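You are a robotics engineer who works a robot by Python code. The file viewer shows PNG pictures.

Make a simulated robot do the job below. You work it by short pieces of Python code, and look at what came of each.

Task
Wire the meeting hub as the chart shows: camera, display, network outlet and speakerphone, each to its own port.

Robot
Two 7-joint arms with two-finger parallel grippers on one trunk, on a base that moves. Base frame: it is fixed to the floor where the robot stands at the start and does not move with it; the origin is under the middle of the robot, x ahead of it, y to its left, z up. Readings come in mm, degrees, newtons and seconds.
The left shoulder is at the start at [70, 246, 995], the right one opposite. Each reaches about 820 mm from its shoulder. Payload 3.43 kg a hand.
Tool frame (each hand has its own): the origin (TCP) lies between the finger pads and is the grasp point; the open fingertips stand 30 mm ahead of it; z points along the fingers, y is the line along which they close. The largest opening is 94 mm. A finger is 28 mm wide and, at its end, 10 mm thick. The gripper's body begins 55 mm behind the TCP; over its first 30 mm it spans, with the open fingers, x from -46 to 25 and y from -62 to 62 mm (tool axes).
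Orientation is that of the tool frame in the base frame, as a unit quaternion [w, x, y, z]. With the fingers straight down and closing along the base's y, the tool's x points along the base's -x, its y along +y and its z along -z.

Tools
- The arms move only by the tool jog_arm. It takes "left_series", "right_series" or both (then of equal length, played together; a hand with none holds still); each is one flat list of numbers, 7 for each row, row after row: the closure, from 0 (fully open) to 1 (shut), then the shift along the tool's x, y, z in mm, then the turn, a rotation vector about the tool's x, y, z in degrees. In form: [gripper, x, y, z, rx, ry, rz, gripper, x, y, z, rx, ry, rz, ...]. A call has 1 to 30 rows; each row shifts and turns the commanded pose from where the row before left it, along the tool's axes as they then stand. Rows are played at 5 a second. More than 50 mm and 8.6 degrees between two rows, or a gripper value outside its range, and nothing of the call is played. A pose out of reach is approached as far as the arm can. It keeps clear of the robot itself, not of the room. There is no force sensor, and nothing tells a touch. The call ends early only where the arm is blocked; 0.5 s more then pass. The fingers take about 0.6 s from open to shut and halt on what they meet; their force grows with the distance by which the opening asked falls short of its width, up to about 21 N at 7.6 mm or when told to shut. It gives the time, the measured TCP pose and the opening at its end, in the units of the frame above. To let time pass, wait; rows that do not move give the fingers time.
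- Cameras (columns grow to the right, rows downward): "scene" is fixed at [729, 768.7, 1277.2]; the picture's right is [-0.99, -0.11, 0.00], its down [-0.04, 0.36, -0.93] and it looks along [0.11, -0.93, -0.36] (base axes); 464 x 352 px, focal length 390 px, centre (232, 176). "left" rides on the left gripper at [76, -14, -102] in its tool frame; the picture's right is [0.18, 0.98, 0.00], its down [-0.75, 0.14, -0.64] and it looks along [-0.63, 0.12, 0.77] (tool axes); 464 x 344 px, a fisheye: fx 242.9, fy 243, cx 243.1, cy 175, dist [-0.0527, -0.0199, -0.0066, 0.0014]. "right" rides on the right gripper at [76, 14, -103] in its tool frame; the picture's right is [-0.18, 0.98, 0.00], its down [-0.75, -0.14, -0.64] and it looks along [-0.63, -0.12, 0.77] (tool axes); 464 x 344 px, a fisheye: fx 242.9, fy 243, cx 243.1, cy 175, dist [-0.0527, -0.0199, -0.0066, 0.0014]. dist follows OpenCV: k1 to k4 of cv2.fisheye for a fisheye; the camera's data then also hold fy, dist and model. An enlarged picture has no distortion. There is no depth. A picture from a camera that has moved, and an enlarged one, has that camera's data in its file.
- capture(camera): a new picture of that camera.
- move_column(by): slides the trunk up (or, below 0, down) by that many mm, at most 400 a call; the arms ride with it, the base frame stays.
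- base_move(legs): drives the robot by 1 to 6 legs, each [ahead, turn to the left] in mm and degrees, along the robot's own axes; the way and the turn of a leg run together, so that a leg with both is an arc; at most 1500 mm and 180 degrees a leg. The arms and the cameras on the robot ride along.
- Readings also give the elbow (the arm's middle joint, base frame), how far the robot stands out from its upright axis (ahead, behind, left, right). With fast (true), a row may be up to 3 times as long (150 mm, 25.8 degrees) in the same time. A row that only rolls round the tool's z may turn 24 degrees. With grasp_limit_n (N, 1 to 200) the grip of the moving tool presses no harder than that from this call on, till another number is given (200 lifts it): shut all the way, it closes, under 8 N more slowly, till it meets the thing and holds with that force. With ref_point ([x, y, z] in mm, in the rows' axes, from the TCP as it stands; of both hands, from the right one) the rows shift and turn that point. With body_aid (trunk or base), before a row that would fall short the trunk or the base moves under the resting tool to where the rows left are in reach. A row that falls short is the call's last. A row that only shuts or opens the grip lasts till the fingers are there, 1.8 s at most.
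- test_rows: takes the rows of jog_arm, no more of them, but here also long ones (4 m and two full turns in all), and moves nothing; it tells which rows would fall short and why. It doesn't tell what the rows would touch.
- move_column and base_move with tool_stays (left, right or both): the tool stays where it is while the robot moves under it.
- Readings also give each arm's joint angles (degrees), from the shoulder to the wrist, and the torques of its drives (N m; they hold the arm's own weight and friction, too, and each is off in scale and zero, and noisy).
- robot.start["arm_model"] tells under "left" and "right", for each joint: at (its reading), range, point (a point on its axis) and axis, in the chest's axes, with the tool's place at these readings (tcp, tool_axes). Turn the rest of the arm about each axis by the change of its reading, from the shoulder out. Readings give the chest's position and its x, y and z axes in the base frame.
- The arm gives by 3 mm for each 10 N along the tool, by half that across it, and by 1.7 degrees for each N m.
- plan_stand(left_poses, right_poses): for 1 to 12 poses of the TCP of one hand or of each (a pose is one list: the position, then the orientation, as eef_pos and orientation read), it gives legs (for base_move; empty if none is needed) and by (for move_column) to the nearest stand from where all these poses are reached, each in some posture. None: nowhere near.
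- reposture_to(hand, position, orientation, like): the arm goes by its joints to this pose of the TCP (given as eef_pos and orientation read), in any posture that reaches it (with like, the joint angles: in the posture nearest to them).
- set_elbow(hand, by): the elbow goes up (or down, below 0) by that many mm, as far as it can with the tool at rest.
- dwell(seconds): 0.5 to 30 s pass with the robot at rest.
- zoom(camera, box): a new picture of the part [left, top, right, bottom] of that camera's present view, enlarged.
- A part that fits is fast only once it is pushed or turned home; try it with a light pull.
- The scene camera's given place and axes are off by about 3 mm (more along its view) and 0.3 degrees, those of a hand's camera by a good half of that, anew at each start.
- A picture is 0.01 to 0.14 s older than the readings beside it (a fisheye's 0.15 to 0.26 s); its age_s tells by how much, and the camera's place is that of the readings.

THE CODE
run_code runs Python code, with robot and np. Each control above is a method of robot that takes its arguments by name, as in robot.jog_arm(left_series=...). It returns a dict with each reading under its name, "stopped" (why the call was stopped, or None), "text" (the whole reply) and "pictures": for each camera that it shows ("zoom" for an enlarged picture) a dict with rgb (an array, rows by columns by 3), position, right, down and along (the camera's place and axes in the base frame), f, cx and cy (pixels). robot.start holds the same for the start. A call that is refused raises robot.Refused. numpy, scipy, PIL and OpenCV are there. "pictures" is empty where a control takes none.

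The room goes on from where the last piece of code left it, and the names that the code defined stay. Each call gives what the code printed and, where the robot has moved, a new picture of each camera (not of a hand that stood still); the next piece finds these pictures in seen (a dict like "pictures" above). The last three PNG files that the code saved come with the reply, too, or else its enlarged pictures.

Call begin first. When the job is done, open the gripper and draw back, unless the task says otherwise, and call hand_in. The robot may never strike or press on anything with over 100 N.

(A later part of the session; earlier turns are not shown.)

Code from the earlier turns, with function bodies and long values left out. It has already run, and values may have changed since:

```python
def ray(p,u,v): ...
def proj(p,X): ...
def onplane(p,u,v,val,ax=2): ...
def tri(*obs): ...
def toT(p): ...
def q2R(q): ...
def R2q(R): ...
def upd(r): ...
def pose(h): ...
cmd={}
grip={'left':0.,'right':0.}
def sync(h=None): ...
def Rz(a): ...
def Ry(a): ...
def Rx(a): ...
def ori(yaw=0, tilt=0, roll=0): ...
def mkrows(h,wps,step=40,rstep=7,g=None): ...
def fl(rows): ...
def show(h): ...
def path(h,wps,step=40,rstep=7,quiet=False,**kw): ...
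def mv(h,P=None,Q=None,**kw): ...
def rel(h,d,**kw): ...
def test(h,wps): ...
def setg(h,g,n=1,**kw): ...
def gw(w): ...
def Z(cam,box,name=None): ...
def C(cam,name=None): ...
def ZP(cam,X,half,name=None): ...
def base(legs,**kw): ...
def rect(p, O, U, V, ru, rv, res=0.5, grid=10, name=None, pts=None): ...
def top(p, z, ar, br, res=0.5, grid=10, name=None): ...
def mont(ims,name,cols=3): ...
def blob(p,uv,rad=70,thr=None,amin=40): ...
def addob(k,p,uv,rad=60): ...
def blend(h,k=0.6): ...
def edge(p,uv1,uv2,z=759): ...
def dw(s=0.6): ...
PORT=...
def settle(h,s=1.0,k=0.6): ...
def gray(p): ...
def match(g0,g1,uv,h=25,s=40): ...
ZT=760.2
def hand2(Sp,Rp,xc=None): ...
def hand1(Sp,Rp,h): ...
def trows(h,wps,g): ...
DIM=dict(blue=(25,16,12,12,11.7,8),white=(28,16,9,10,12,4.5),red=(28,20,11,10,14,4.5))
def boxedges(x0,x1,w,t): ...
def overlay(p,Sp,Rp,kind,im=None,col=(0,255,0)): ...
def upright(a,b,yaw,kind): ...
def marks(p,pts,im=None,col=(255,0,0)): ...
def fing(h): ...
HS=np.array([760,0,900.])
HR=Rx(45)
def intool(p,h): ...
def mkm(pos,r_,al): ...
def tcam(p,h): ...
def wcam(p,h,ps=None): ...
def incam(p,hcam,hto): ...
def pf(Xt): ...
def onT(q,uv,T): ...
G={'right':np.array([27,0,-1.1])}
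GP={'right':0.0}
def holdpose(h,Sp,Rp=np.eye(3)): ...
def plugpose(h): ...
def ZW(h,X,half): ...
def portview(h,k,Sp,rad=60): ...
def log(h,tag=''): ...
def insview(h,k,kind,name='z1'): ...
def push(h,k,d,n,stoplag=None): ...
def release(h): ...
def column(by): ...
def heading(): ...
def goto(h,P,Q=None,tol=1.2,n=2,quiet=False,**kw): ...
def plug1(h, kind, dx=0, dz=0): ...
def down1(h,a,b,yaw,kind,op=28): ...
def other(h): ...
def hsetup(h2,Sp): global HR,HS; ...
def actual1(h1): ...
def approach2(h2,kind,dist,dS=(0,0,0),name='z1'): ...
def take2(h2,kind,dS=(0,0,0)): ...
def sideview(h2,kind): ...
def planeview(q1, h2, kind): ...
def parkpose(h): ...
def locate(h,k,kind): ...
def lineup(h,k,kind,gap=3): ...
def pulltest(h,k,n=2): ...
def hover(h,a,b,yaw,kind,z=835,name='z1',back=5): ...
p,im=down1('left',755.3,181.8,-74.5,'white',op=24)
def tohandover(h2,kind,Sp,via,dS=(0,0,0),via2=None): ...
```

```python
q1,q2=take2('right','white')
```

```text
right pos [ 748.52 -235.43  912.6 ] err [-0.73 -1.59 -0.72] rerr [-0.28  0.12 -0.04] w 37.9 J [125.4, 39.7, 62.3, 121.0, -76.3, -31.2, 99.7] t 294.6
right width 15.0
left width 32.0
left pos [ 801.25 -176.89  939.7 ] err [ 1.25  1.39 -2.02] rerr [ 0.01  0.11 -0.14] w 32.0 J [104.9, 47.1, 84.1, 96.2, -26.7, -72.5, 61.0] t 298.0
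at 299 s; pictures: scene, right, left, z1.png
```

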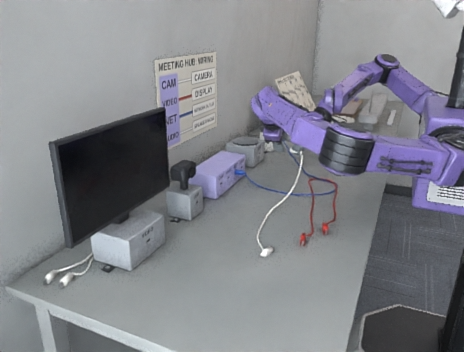

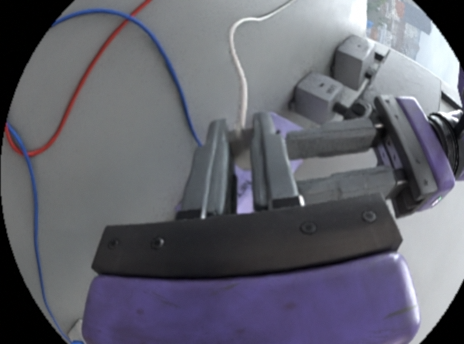

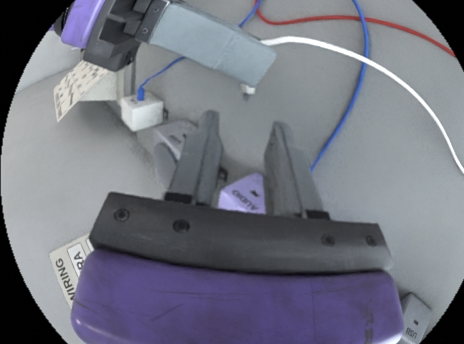

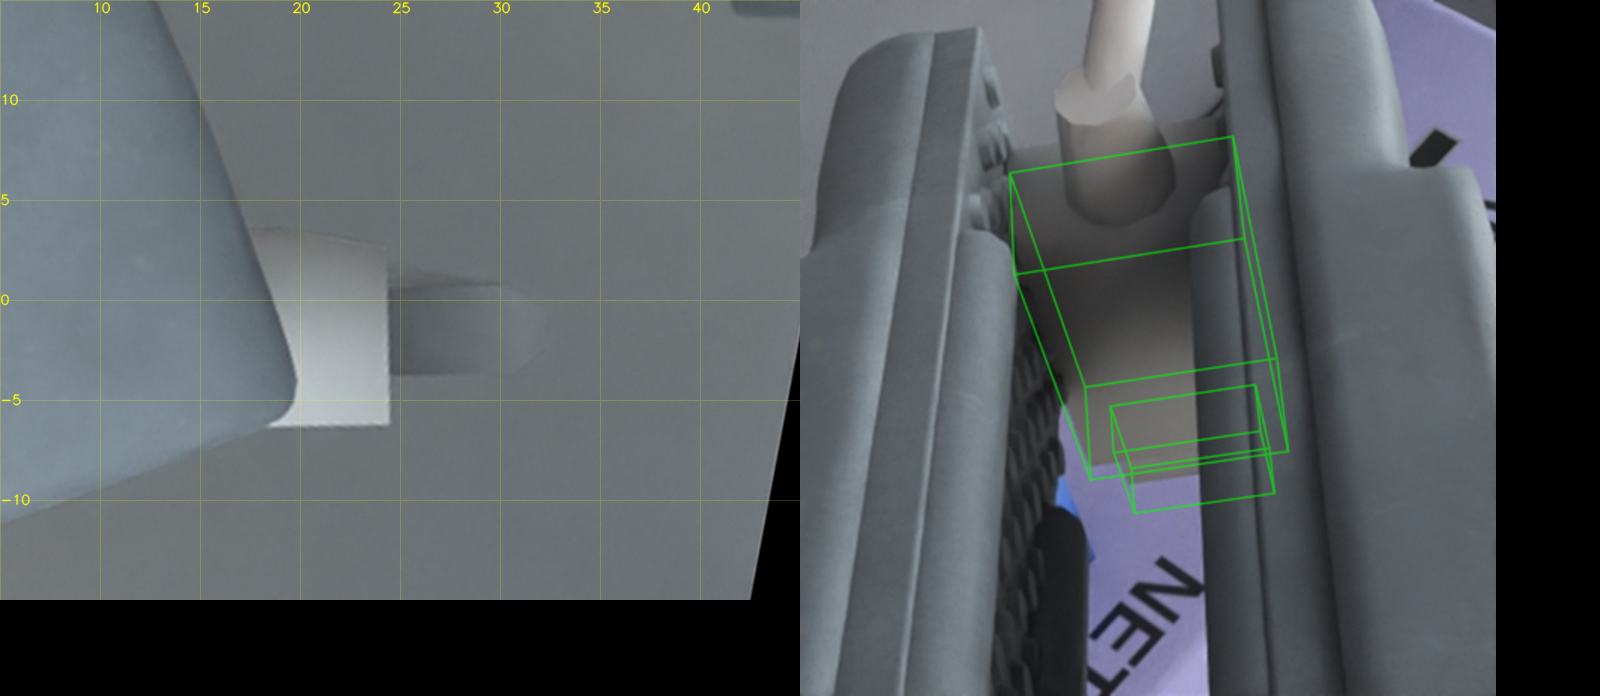

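```python
DIM['white']=(28,16,9,8,12,4.5)
G['right']=np.array([23.3,0,-0.5]); GP['right']=-0.4
def locate(h,k,kind,offs=None):
    X0=np.array(PORT[k],float); sg=1 if h=='right' else -1
    os_=[portview(h,k,X0+d) for d in (offs or ([-45,78*sg,38],[-38,-52*sg,38],[-45,-60*sg,40]))]
    obs=[(o[0],*o[1]) for o in os_ if o[1] is not None]
    X,res=tri(*obs); print(k,X,res,len(obs))
    mont([marks(o[0],[X]) for o in os_],'z2')
    return X,res
path('left',[([740,-80,1020],ori(0,0,-15)),parkpose('left')])
path('right',[holdpose('right',[850,-220,880],Rx(5))])
PORT['AUDIO']=[958,-245,805.5]
X,res=locate('right','AUDIO','white')
```

```text
left pos [ 628.77   54.19 1080.2 ] err [-2.89  0.77  0.2 ] rerr [ 0.47 -0.47 -0.11] w 32.0 J [158.5, 68.2, 63.0, 112.3, 11.5, -152.8, 100.1] t 301.5
right pos [ 820.81 -221.87  902.1 ] err [ 1.15 -0.09  1.73] rerr [ 0.03 -0.04 -0.06] w 14.9 J [127.4, 9.2, 60.5, 88.3, -48.2, -72.1, 91.7] t 303.2
AUDIO [ 956.89 -245.96  806.32] [0.95 0.7  0.53] 3
at 309 s; pictures: scene, right, left, z2.png
```

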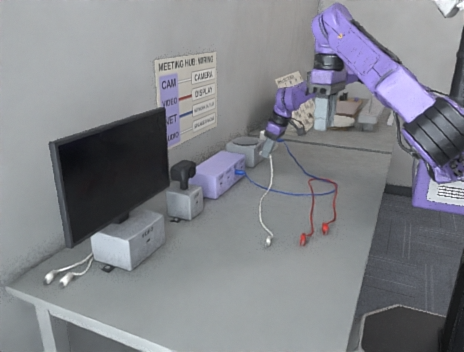

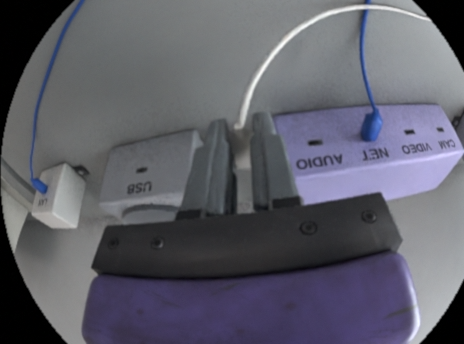

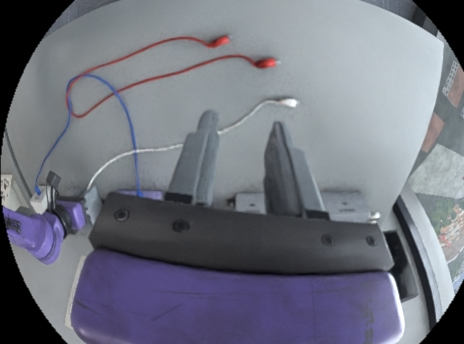

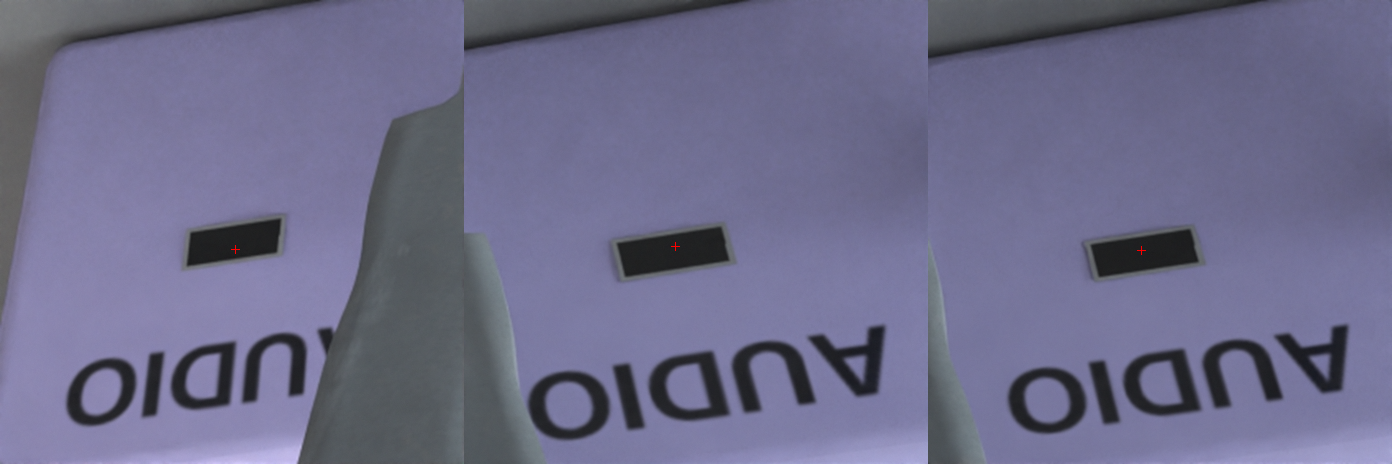

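```python
PORT['AUDIO']=np.array([958,-245.9,805.5])
mv('right',*holdpose('right',PORT['AUDIO']+[-35,-3,15]))
s,p=lineup('right','AUDIO','white')
```

```text
right pos [ 891.47 -249.03  837.7 ] err [-1.19 -0.13 -3.25] rerr [0.14 0.02 0.18] w 14.9 J [116.6, 5.1, 55.8, 73.7, -52.3, -71.5, 82.5] t 310.3
errs [[-0.9, -0.8, 0.9], [0.5, 0.7, -0.1], [1.6, 1.3, 0.2], [0.6, 0.1, 0.6]]
shoulder-port [-9.69 -0.56  1.74] rot [-0.03  0.02  0.25] tq [14.53, 3.25, 5.39, -4.48, -0.24, 0.02, 0.08]
at 320 s; pictures: scene, right, z1.png
```

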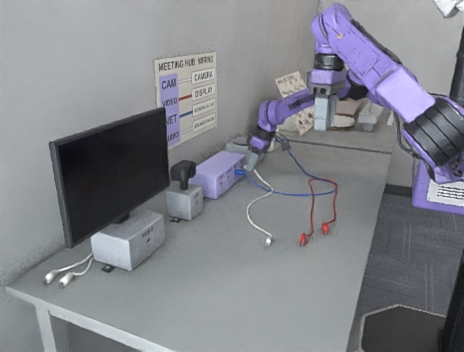

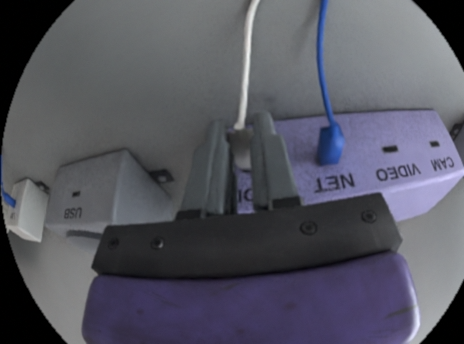

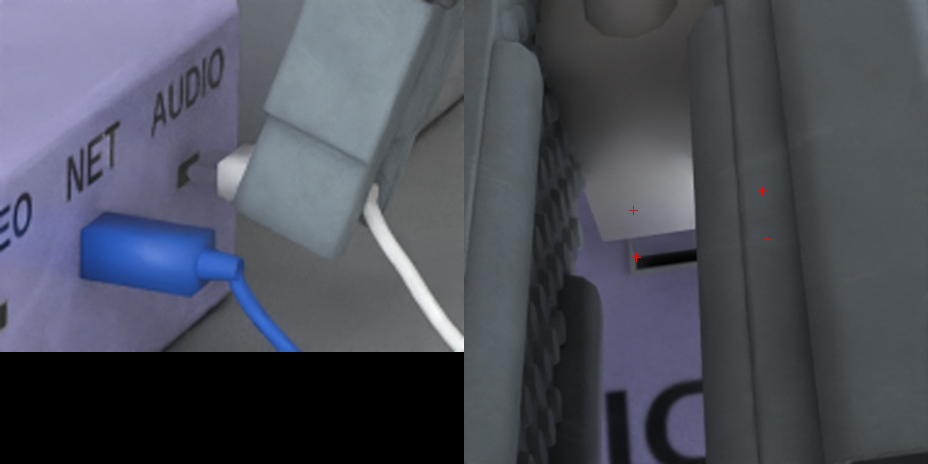

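```python
push('right','AUDIO',[0,0.3,-0.3],1)
push('right','AUDIO',[1.7,0,0],12,7.5)
s,p=insview('right','AUDIO','white')
```

```text
sh-port [-9.53 -0.4   1.54] lag [-1.48  0.82 -1.85] rot [-0.03  0.02  0.25] tq [14.5, 2.78, 5.54, -4.59, -0.25, 0.04, 0.08]
sh-port [-8.16  0.56 -0.36] lag [-1.15 -0.14  0.05] rot [-0.03  0.02  0.25] tq [14.32, 2.63, 5.23, -4.63, -0.26, 0.04, 0.1]
sh-port [-6.98  0.46 -1.95] lag [-0.62 -0.09  1.65] rot [-0.15  0.    0.23] tq [14.23, 3.15, 5.28, -4.74, -0.28, 0.14, 0.07]
sh-port [-7.13  0.48  0.08] lag [ 1.18 -0.06 -0.45] rot [-0.05  0.13  0.25] tq [14.82, 3.54, 5.18, -5.26, -0.57, 0.25, 0.05]
sh-port [-6.6   0.39  0.12] lag [ 2.31  0.07 -0.55] rot [-0.09  0.26  0.37] tq [15.07, 5.04, 4.99, -6.01, -0.88, 0.23, 0.11]
sh-port [-4.69 -0.32 -0.89] lag [2.09 0.82 0.45] rot [0.16 0.28 0.28] tq [15.94, 5.77, 5.05, -6.82, -1.22, 0.45, 0.09]
sh-port [-3.98 -0.34  0.04] lag [ 3.03  0.9  -0.55] rot [0.12 0.41 0.41] tq [16.11, 4.66, 5.38, -7.4, -1.35, 0.67, 0.03]
sh-port [-3.21  0.28  0.09] lag [ 3.93  0.12 -0.65] rot [0.03 0.51 0.16] tq [16.56, 4.56, 5.64, -7.76, -1.56, 0.9, 0.01]
sh-port [-3.08  0.31 -0.86] lag [5.54 0.09 0.35] rot [0.04 0.4  0.17] tq [16.56, 3.58, 5.75, -6.95, -1.25, 0.88, 0.01]
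sh-port [ 0.21  0.21 -0.66] lag [3.95 0.2  0.15] rot [0.04 0.4  0.17] tq [15.77, 4.93, 5.17, -7.26, -1.34, 0.76, -0.02]
sh-port [ 0.34  0.37 -0.63] lag [ 5.39  0.01 -0.05] rot [-0.01  0.73  0.16] tq [17.2, 5.3, 5.29, -8.94, -1.98, 1.18, -0.01]
sh-port [ 0.44  0.4  -0.53] lag [ 7.   -0.02 -0.15] rot [-0.01  0.73  0.16] tq [17.83, 6.19, 5.33, -9.71, -2.42, 1.4, -0.04]
sh-port [ 2.13  0.47 -0.05] lag [ 6.99  0.07 -0.65] rot [0.19 0.76 0.31] tq [17.46, 6.34, 4.69, -9.86, -2.56, 1.35, 0.0]
shoulder-port [ 2.13  0.47 -0.05] rot [0.19 0.76 0.31] tq [17.46, 6.34, 4.69, -9.86, -2.56, 1.35, 0.0]
at 333 s; pictures: scene, right, left, z1.png
```

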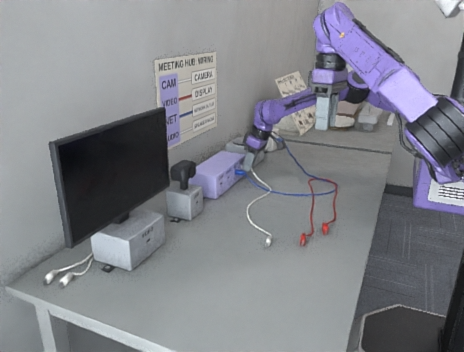

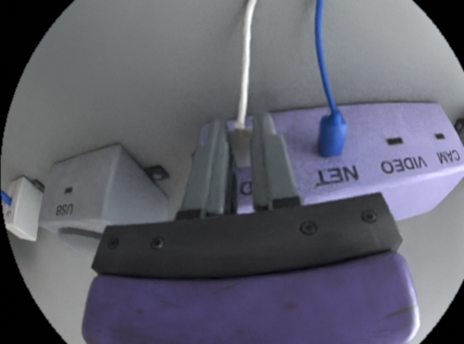

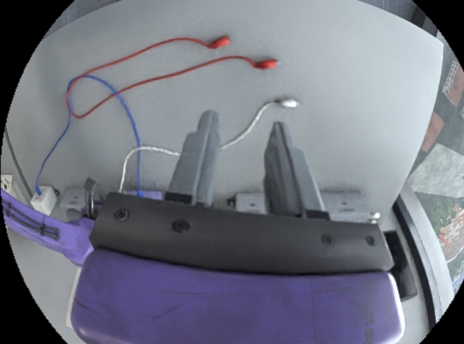

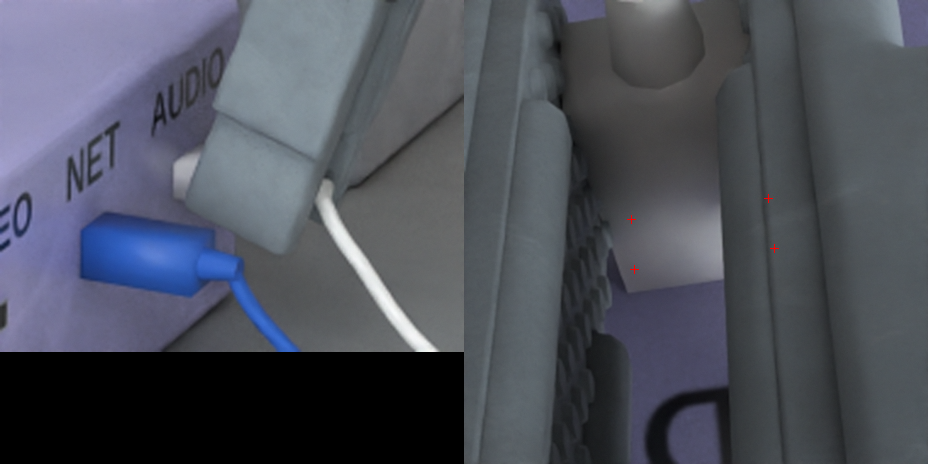

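```python
def pulltest(h,k,n=2):
    lag=np.mean([cmd[h][0][0]-pose(h)[0][0]])
    print('pull'); push(h,k,[-lag-0.5,0,0],1); push(h,k,[-1.0,0,0],n)
pulltest('right','AUDIO')
s0=ZP('scene',PORT['AUDIO']-[8,0,0],12)
release('right')
s=ZP('scene',PORT['AUDIO']-[20,0,0],16)
mv('right',[680,-480,1000],ori(0,0)); settle('right')
p=ZW('left',[740,130,768],30)
mont([s0,s,top(p,ZT+12,(680,800),(70,190),0.25,10)],'z1')
```

```text
pull
sh-port [ 2.09  0.26 -0.23] lag [-0.24  0.25 -0.15] rot [0.17 0.17 0.28] tq [15.2, 3.62, 5.17, -5.64, -0.71, 0.24, 0.03]
sh-port [ 2.17  0.38 -0.12] lag [-1.24  0.25 -0.15] rot [ 0.3  -0.04  0.42] tq [14.92, 5.48, 4.57, -5.08, -0.63, -0.13, 0.09]
sh-port [ 1.25  0.25 -0.21] lag [-1.33  0.33 -0.05] rot [ 0.19 -0.06  0.4 ] tq [14.1, 4.05, 4.48, -4.26, -0.16, -0.34, 0.11]
right width 29.9
right pos [ 892.44 -247.46  894.7 ] err [ 1.23 -1.86  0.5 ] rerr [-0.44 -0.04 -0.41] w 29.9 J [120.1, 5.9, 59.7, 71.2, -46.9, -78.7, 80.9] t 339.3
right pos [ 677.75 -477.06  997.8 ] err [-2.25  2.94 -2.2 ] rerr [-0.37 -0.17 -0.4 ] w 29.9 J [155.9, 55.0, 50.7, 117.3, -15.4, -112.5, 87.8] t 342.7
at 344 s; pictures: scene, right, left, z1.png
```

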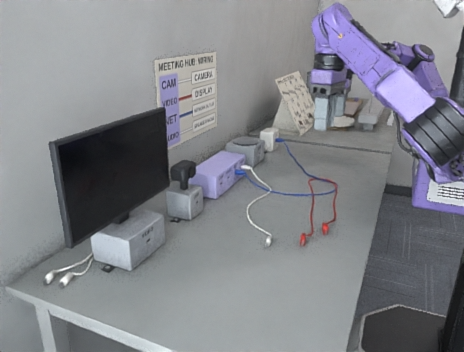

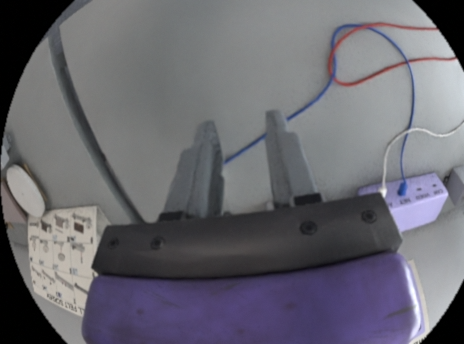

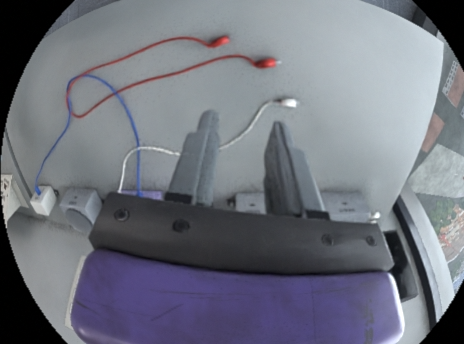

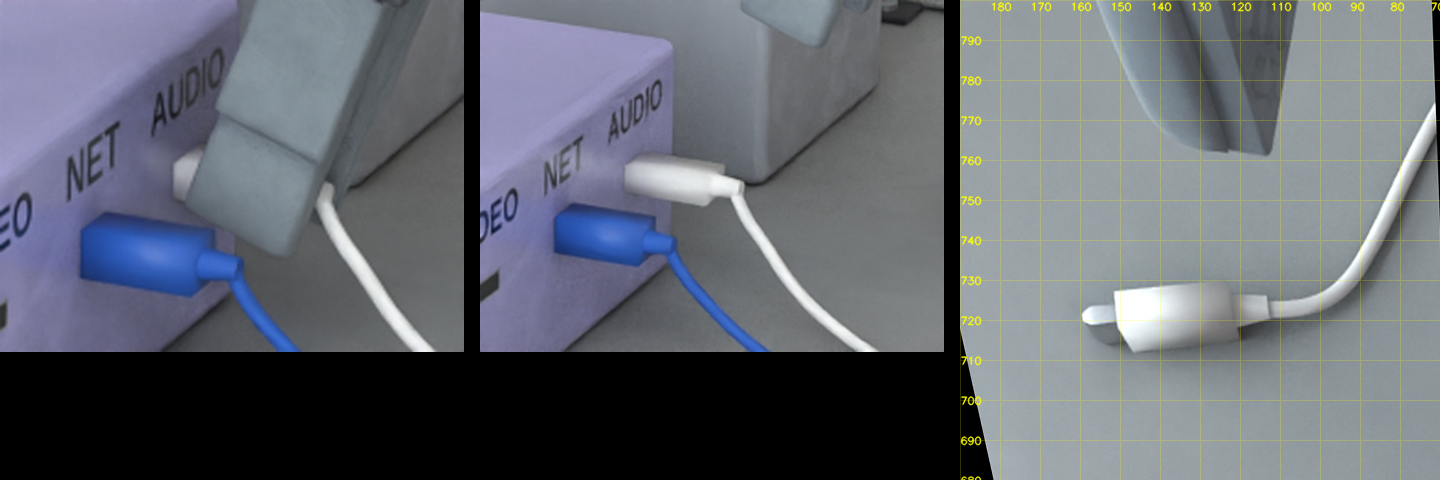

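```python
test('left',[([700,130,950],ori(45,0)),([722,155,792],ori(95,0))])
grip['left']=gw(44)
path('left',[([700,130,950],ori(45,0))])
p=hover('left',722,150,95,'white')
```

```text
every row is in reach
left pos [699.69 129.12 948.7 ] err [-0.31 -0.88 -1.3 ] rerr [ 0.05 -0.22 -0.31] w 44.1 J [144.6, 77.8, 54.8, 110.8, -26.7, -130.3, 123.1] t 345.8
left pos [721.22 154.45 832.5 ] err [-0.34 -0.53 -2.5 ] rerr [-0.25 -0.05 -0.06] w 44.1 J [131.8, 80.7, 49.7, 109.7, -49.0, -108.3, 155.6] t 348.0
at 349 s; pictures: scene, left, z1.png
```

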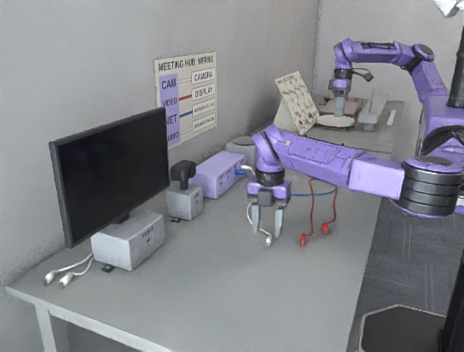

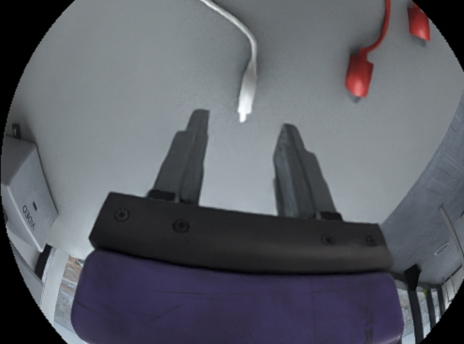

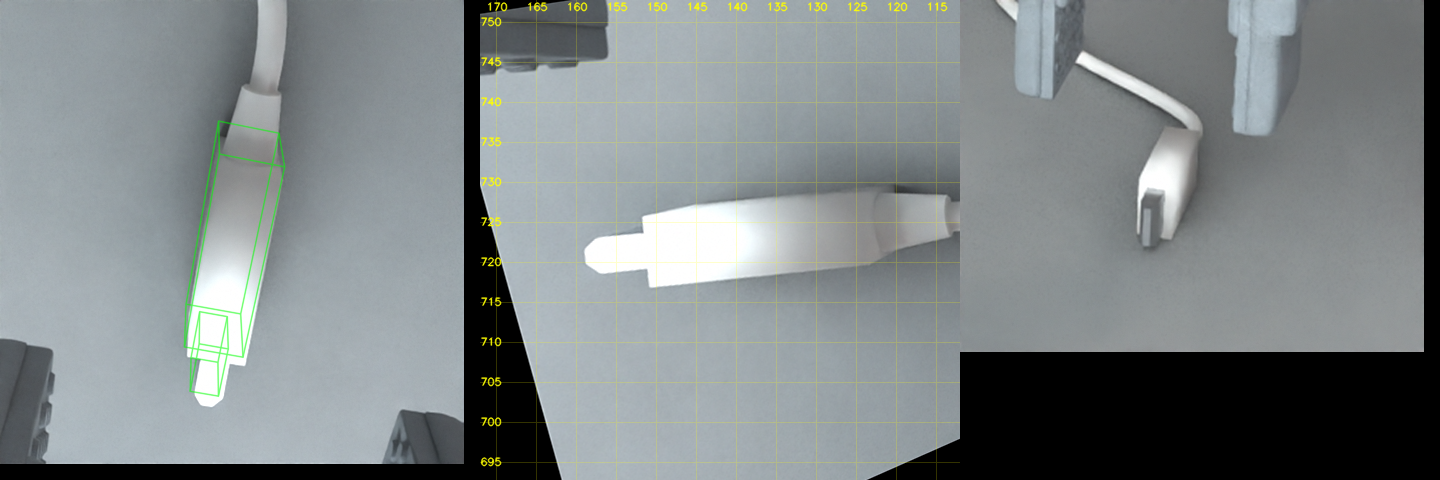

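```python
p,im=down1('left',721.3,151.2,96,'white',op=26)
mont([im],'z1')
```

```text
left pos [721.85 156.11 791.8 ] err [ 1.17 -1.05 -0.4 ] rerr [-0.09 -0.07 -0.04] w 25.9 J [128.1, 80.9, 47.0, 109.7, -55.5, -100.4, 152.5] t 353.2
at 353 s; pictures: scene, left, z1.png
```

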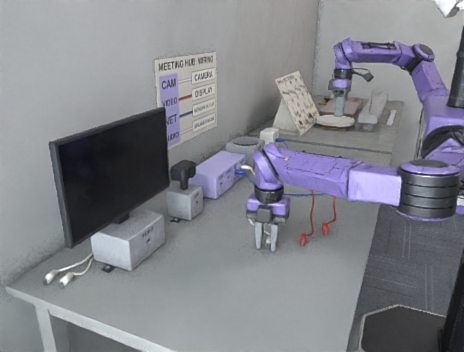

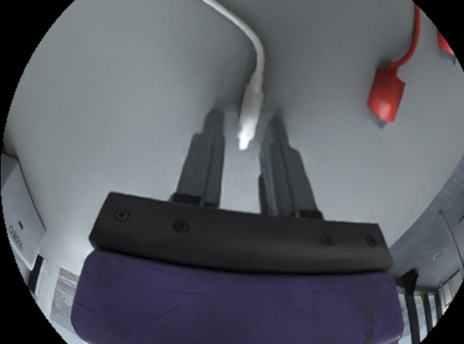

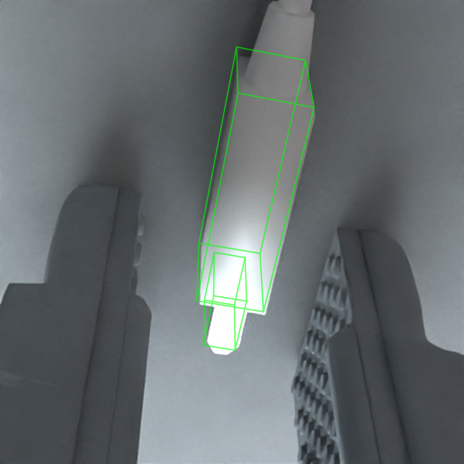

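```python
setg('left',1.0,2); dw(0.5)
_=tohandover('right','white',[770,-270,900],[([721,140,850],None),([740,0,910],ori(50,0)),([770,-200,920],ori(0,0))])
```

```text
left width 7.9
left pos [ 778.44 -255.61  918.1 ] err [ 2.44 -2.58  1.13] rerr [ 0.03 -0.24  0.25] w 7.9 J [94.9, 39.0, 94.0, 100.0, -42.4, -67.5, 73.0] t 359.9
left pos [ 776.98 -253.66  916.7 ] err [ 0.98 -0.63 -0.27] rerr [-0.01  0.19  0.07] w 7.9 J [94.9, 39.4, 94.0, 100.2, -42.0, -67.6, 73.0] t 362.1
right pos [ 717.37 -334.12  960.5 ] err [ 2.   -3.65  0.03] rerr [0.01 0.16 0.03] w 38.4 J [138.6, 62.1, 57.5, 131.2, -55.0, -43.3, 82.0] t 364.2
right pos [ 727.48 -307.19  937.2 ] err [ 0.14  0.02 -0.01] rerr [-0.02  0.16 -0.24] w 38.4 J [134.5, 55.4, 57.1, 129.2, -62.2, -36.6, 85.5] t 367.9
at 368 s; pictures: scene, right, left, z1.png
```

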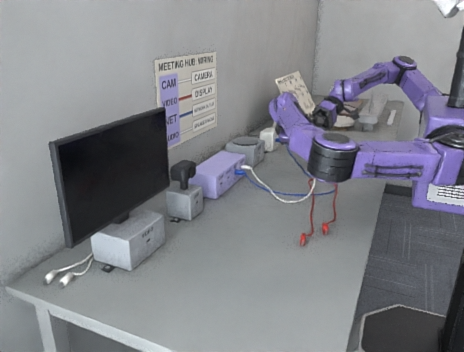

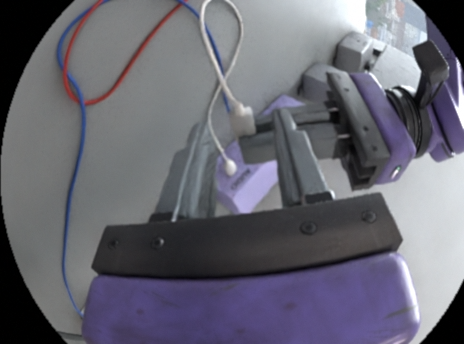

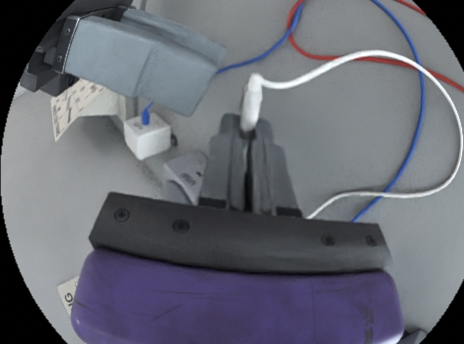

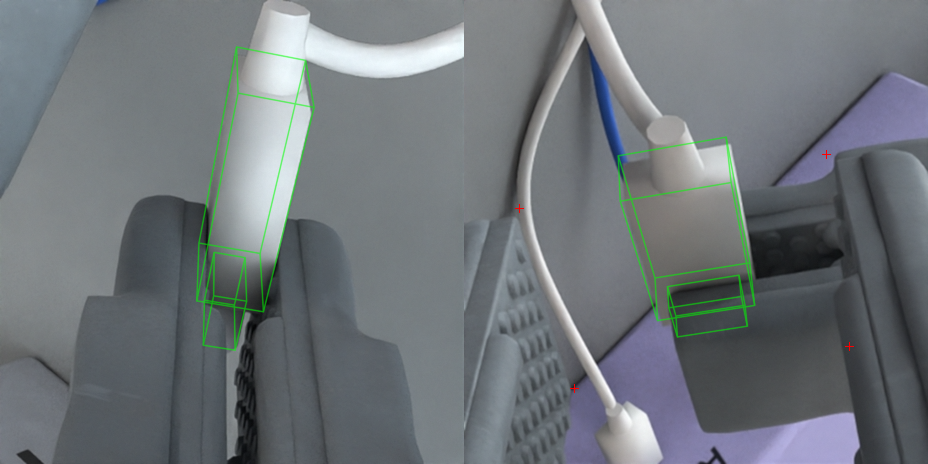

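```python
q1,q2=take2('right','white')
```

```text
right pos [ 739.59 -284.87  914.1 ] err [ 0.62 -0.17  0.66] rerr [-0.28 -0.03  0.02] w 38.2 J [131.0, 49.1, 56.3, 126.7, -69.6, -30.9, 89.7] t 374.8
right width 14.9
left width 31.9
left pos [ 790.97 -228.01  941.8 ] err [0.97 0.27 0.08] rerr [0.09 0.03 0.02] w 31.9 J [95.8, 41.4, 96.0, 97.3, -37.2, -73.3, 71.5] t 378.0
at 379 s; pictures: scene, right, left, z1.png
```

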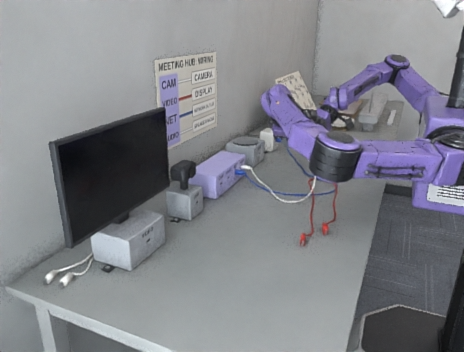

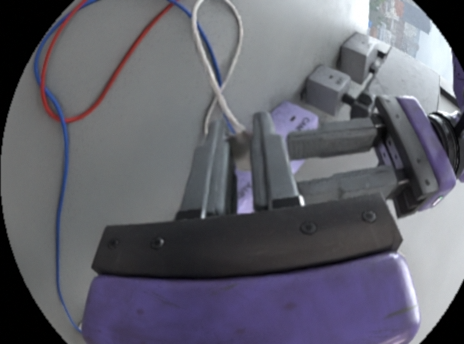

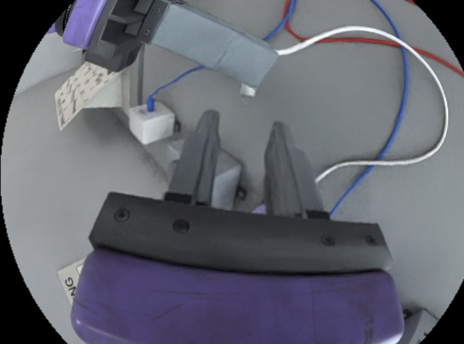

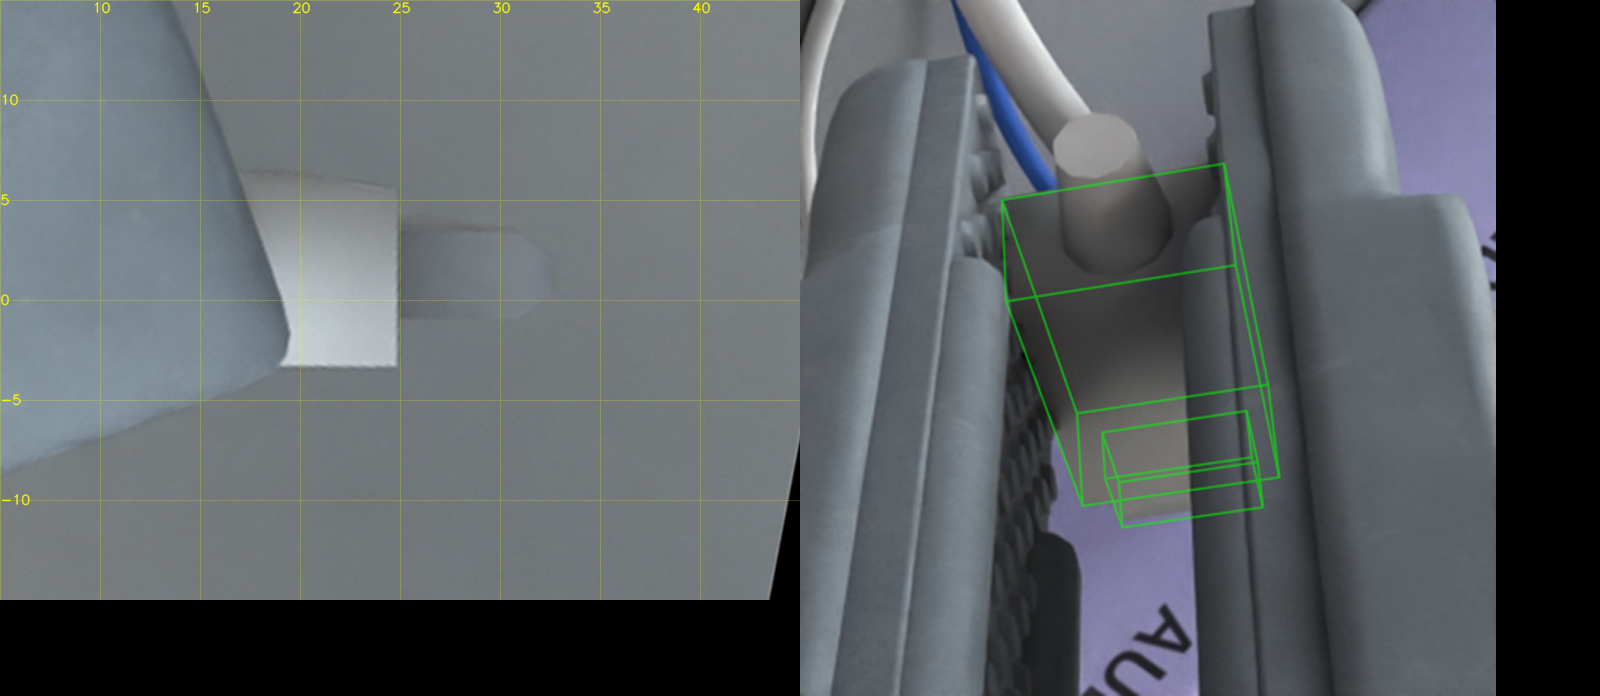

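```python
G['right']=np.array([24.0,0,0.4]); GP['right']=0
path('left',[([740,-100,1020],ori(0,0,-15)),parkpose('left')])
path('right',[holdpose('right',[800,-420,880],Rx(5)),holdpose('right',[850,-560,860])],step=25)
PORT['spk']=[958,-419,805.5]
X,res=locate('right','spk','white',([-38,-52,30],[-45,-50,12],[-43,76,15]))
```

```text
left pos [ 624.76   52.92 1080.2 ] err [-6.3  -1.04  0.2 ] rerr [ 0.11 -0.03  0.01] w 31.9 J [153.0, 69.3, 69.6, 112.7, 16.7, -159.5, 107.7] t 382.3
right pos [ 819.93 -560.79  883.  ] err [ 1.11 -0.79  3.67] rerr [-0.32 -0.01 -0.07] w 14.9 J [141.4, 60.4, 40.2, 109.5, -60.7, -76.5, 63.0] t 385.3
spk [ 958.6  -422.48  804.73] [0.14 0.42 0.31] 3
at 391 s; pictures: scene, right, left, z2.png
```

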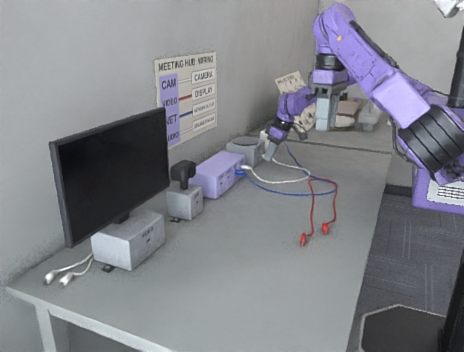

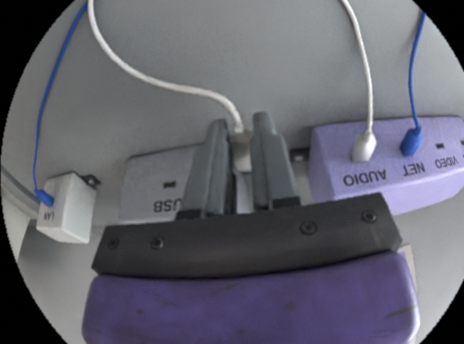

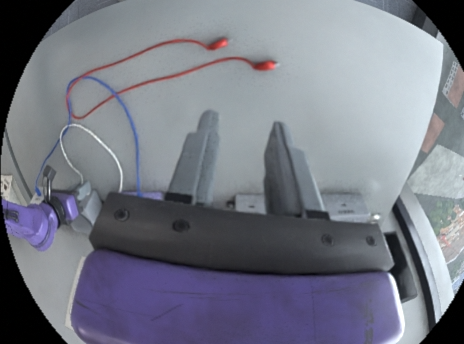

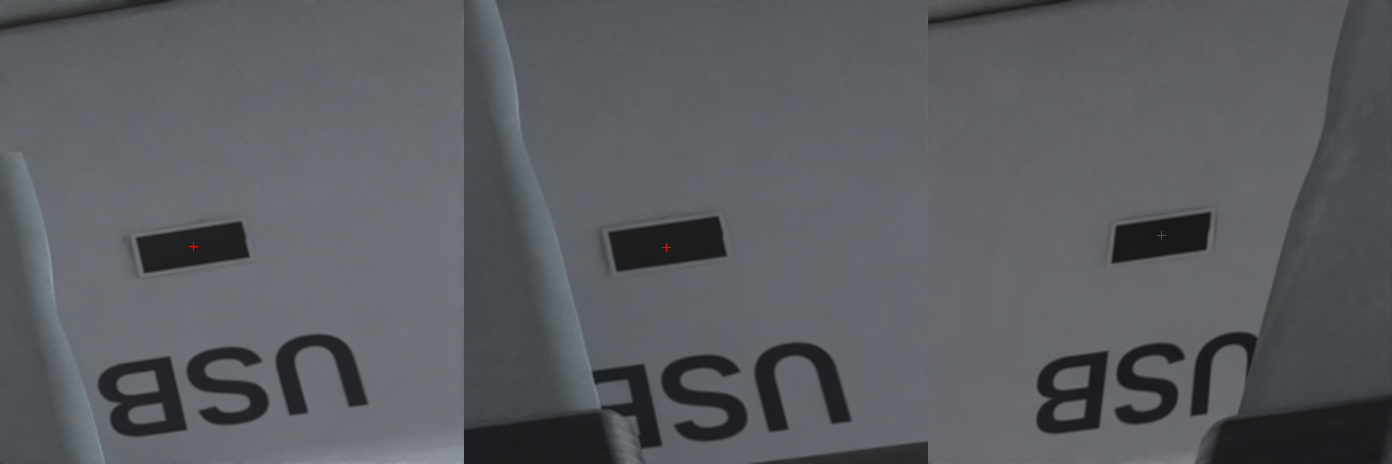

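```python
blend('left',0.9)
PORT['spk']=np.array([958.4,-422.5,805.0])
s,p=lineup('right','spk','white')
```

```text
errs [[1.2, -1.1, -0.0], [1.1, 0.4, 1.2], [1.5, -0.3, 0.4], [1.9, 0.3, 0.2]]
shoulder-port [-11.54   0.65  -1.06] rot [ 0.21 -0.13  0.04] tq [13.73, -0.73, 6.37, -4.11, -0.21, 0.05, 0.12]
at 399 s; pictures: scene, right, z1.png
```

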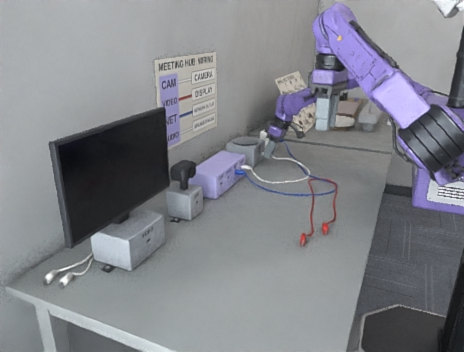

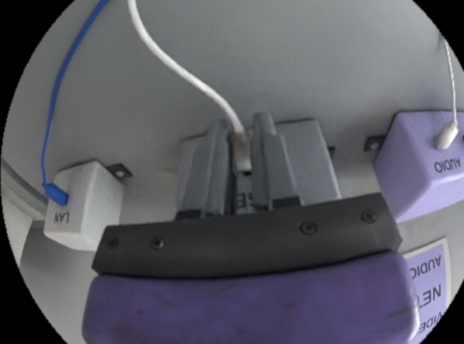

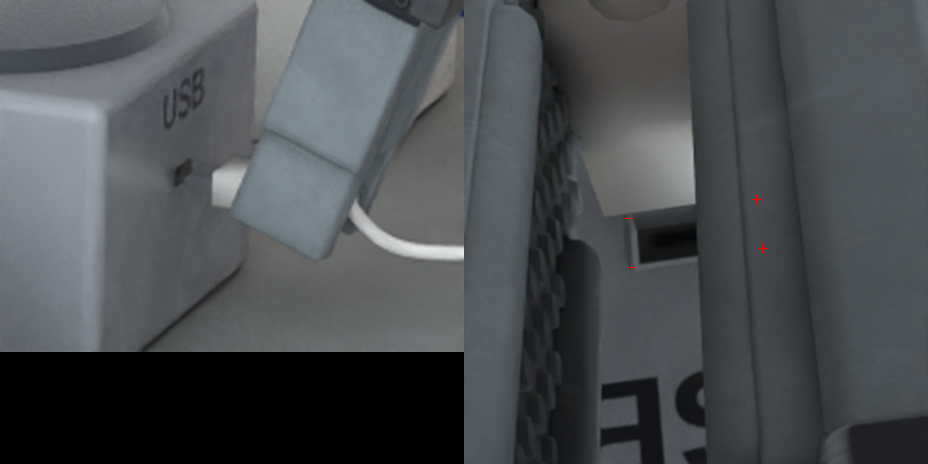

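```python
push('right','spk',[0,-0.1,0.6],1)
push('right','spk',[1.7,0,0],13,7.0)
s,p=insview('right','spk','white')
```

```text
sh-port [-12.1   -1.21   0.04] lag [1.15 1.2  0.63] rot [ 0.21 -0.13  0.04] tq [13.63, -0.99, 6.51, -4.24, -0.19, 0.08, 0.09]
sh-port [-9.26  0.75 -0.06] lag [ 0.   -0.76  0.73] rot [ 0.21 -0.13  0.04] tq [13.59, -0.09, 6.24, -4.12, -0.2, 0.06, 0.1]
sh-port [-10.1    0.17   0.32] lag [ 2.47 -0.2   0.23] rot [0.17 0.09 0.04] tq [14.09, -0.9, 6.36, -4.87, -0.41, 0.11, 0.07]
sh-port [-8.52 -0.38  1.18] lag [ 2.63  0.36 -0.57] rot [ 0.19 -0.02  0.04] tq [14.56, -0.55, 6.58, -5.5, -0.69, 0.26, 0.1]
sh-port [-8.05 -0.33  1.22] lag [ 3.82  0.31 -0.67] rot [0.17 0.09 0.04] tq [14.88, -0.42, 6.6, -6.06, -0.92, 0.36, 0.1]
sh-port [-4.88  0.07 -0.52] lag [2.26 0.   0.93] rot [0.23 0.35 0.18] tq [15.05, 0.59, 6.21, -6.8, -1.14, 0.34, 0.14]
sh-port [-6.68  0.07  1.28] lag [ 5.76 -0.05 -0.87] rot [0.25 0.35 0.07] tq [15.44, 0.36, 6.61, -7.3, -1.34, 0.56, 0.11]
sh-port [-3.08  0.01  0.08] lag [3.86 0.06 0.33] rot [0.23 0.35 0.18] tq [15.35, 0.93, 6.43, -7.24, -1.37, 0.44, 0.12]
sh-port [-2.07  1.39  0.89] lag [ 4.56 -1.41 -0.47] rot [0.13 0.33 0.05] tq [15.39, 0.51, 6.42, -7.23, -1.28, 0.5, 0.12]
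sh-port [-0.85  0.78 -0.07] lag [ 5.   -0.76  0.43] rot [0.1  0.44 0.16] tq [16.24, 1.31, 6.5, -7.83, -1.57, 0.44, 0.15]
sh-port [-0.81  0.86 -0.11] lag [ 6.64 -0.89  0.43] rot [-0.16  0.52  0.23] tq [16.57, 0.55, 6.64, -8.95, -1.98, 0.88, 0.07]
sh-port [-0.75  0.8  -0.11] lag [ 8.15 -0.95  0.23] rot [-0.18  0.88  0.01] tq [17.88, 0.37, 7.72, -10.41, -2.44, 1.44, 0.07]
shoulder-port [-0.75  0.8  -0.11] rot [-0.18  0.88  0.01] tq [17.88, 0.37, 7.72, -10.41, -2.44, 1.44, 0.07]
at 412 s; pictures: scene, right, z1.png
```

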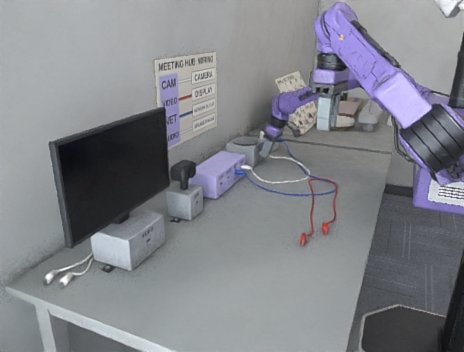

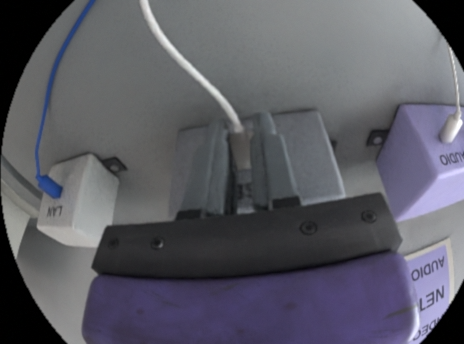

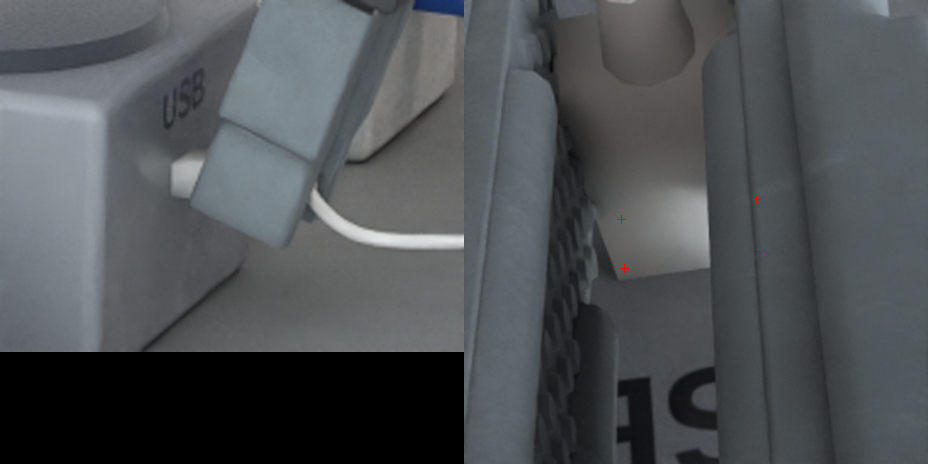

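```python
pulltest('right','spk',3)
s0=ZP('scene',PORT['spk']-[8,0,0],12)
release('right')
s=ZP('scene',PORT['spk']-[20,0,0],14)
mv('right',[680,-500,1000],ori(0,0)); settle('right')
p=ZW('left',[625,45,768],50)
mont([s0,s,top(p,ZT+18,(560,700),(-40,130),0.3,10)],'z1')
```

```text
pull
sh-port [-0.86  0.78 -0.19] lag [-0.18 -0.95  0.63] rot [-0.2   0.28 -0.01] tq [15.77, -0.69, 7.38, -4.26, -0.16, -0.07, 0.05]
sh-port [-0.83  0.82 -0.09] lag [-1.09 -0.92  0.73] rot [-0.17 -0.08  0.09] tq [14.85, -0.41, 6.97, -3.27, 0.1, -0.2, 0.06]
sh-port [-0.83  0.92 -0.13] lag [-2.06 -1.02  0.83] rot [-0.15 -0.19  0.1 ] tq [14.26, -1.33, 6.99, -2.12, 0.57, -0.33, 0.07]
sh-port [-1.1  -0.26  0.11] lag [-2.82  0.21  0.53] rot [-0.19 -0.08  0.2 ] tq [13.88, -0.97, 6.73, -2.11, 0.6, -0.44, 0.1]
right width 29.9
right pos [ 889.22 -422.69  892.6 ] err [ 0.98 -0.09 -0.83] rerr [-0.23 -0.13 -0.08] w 29.9 J [129.0, 31.5, 49.6, 90.7, -52.3, -71.7, 69.3] t 420.7
right pos [ 680.21 -500.94 1002.3 ] err [ 0.21 -0.94  2.3 ] rerr [-0.05 -0.34 -0.16] w 29.9 J [158.2, 57.6, 48.2, 116.5, -14.9, -115.7, 86.7] t 423.6
at 425 s; pictures: scene, right, z1.png
```

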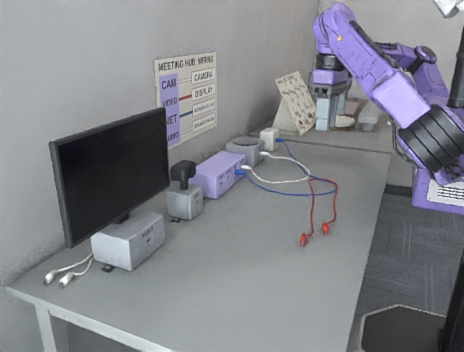

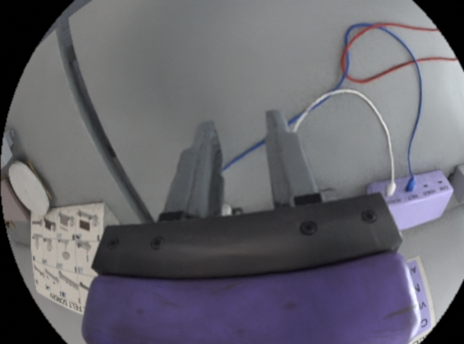

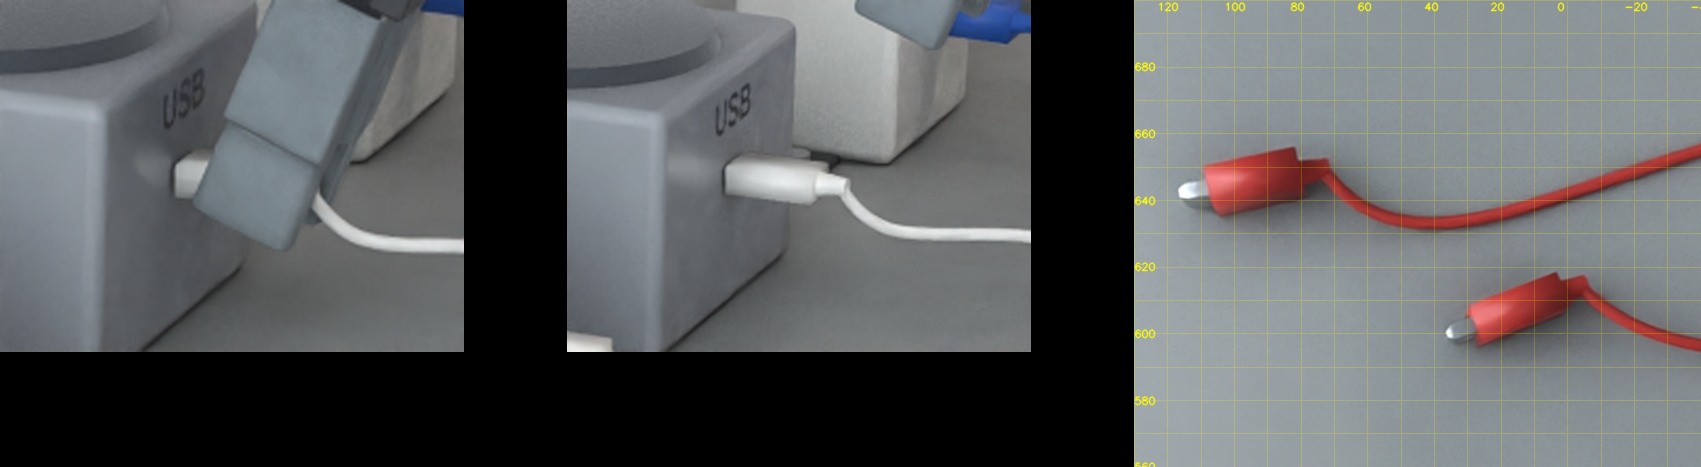

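```python
grip['right']=gw(60)
mv('right',[660,-235,880],ori(45,0)); settle('right')
p=ZW('right',[660,-240,762],75)
top(p,ZT+2,(590,750),(-340,-160),0.25,10,'z1')
```

```text
right pos [ 660.79 -235.11  881.9 ] err [ 0.79 -0.11  1.9 ] rerr [-0.03  0.11  0.06] w 60.3 J [126.4, 16.2, 69.9, 108.6, -33.1, -86.5, 62.3] t 426.9
at 428 s; pictures: scene, right, z1.png
```

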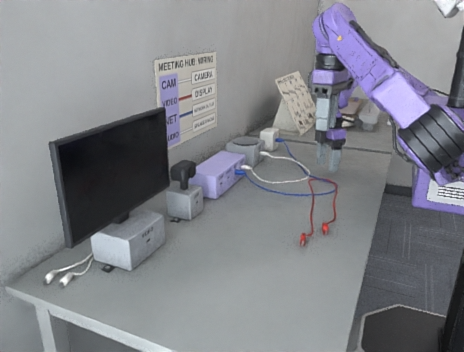

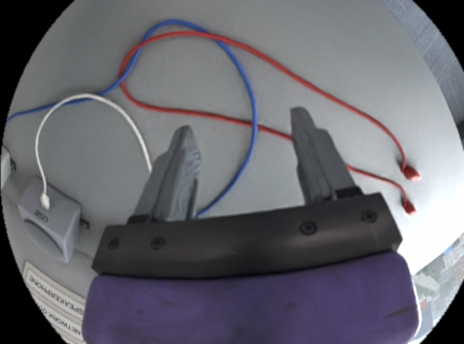

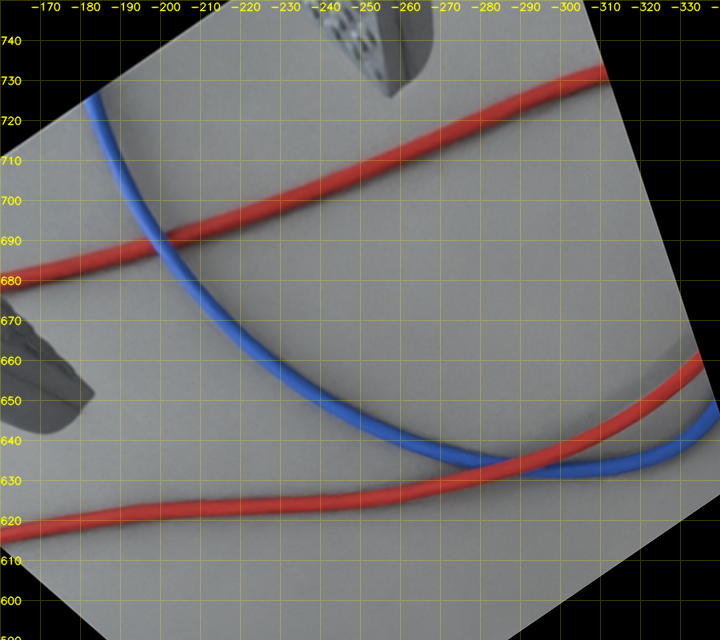

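```python
grip['right']=gw(20)
mv('right',[661,-226,815],ori(51,0)); settle('right',0.6)
goto('right',[661,-226,791.2])
setg('right',1.0,2); dw(0.5)
a1=ZW('right',[661,-226,763],40)
path('right',[([690,-232,800],None),([745,-240,815],None)],step=12); dw(0.8)
s1=ZP('scene',[690,-290,762],35)
mont([a1,s1],'z1')
```

```text
right pos [ 661.53 -225.23  814.5 ] err [ 0.53  0.77 -0.5 ] rerr [-0.02  0.47 -0.  ] w 20.4 J [117.9, 13.0, 67.5, 108.6, -44.2, -80.9, 58.5] t 428.8
right pos [ 660.76 -223.79  790.9 ] err [-0.24  2.21 -0.3 ] rerr [ 0.01  0.25 -0.08] w 20.4 J [116.1, 11.8, 65.4, 108.6, -47.7, -77.6, 58.5] t 432.9
right width 3.3
right pos [ 746.4  -239.67  813.6 ] err [ 1.4   0.33 -1.4 ] rerr [ 0.28 -0.26  0.03] w 3.3 J [113.3, 13.5, 66.5, 93.9, -42.9, -85.5, 46.8] t 436.3
at 437 s; pictures: scene, right, z1.png
```

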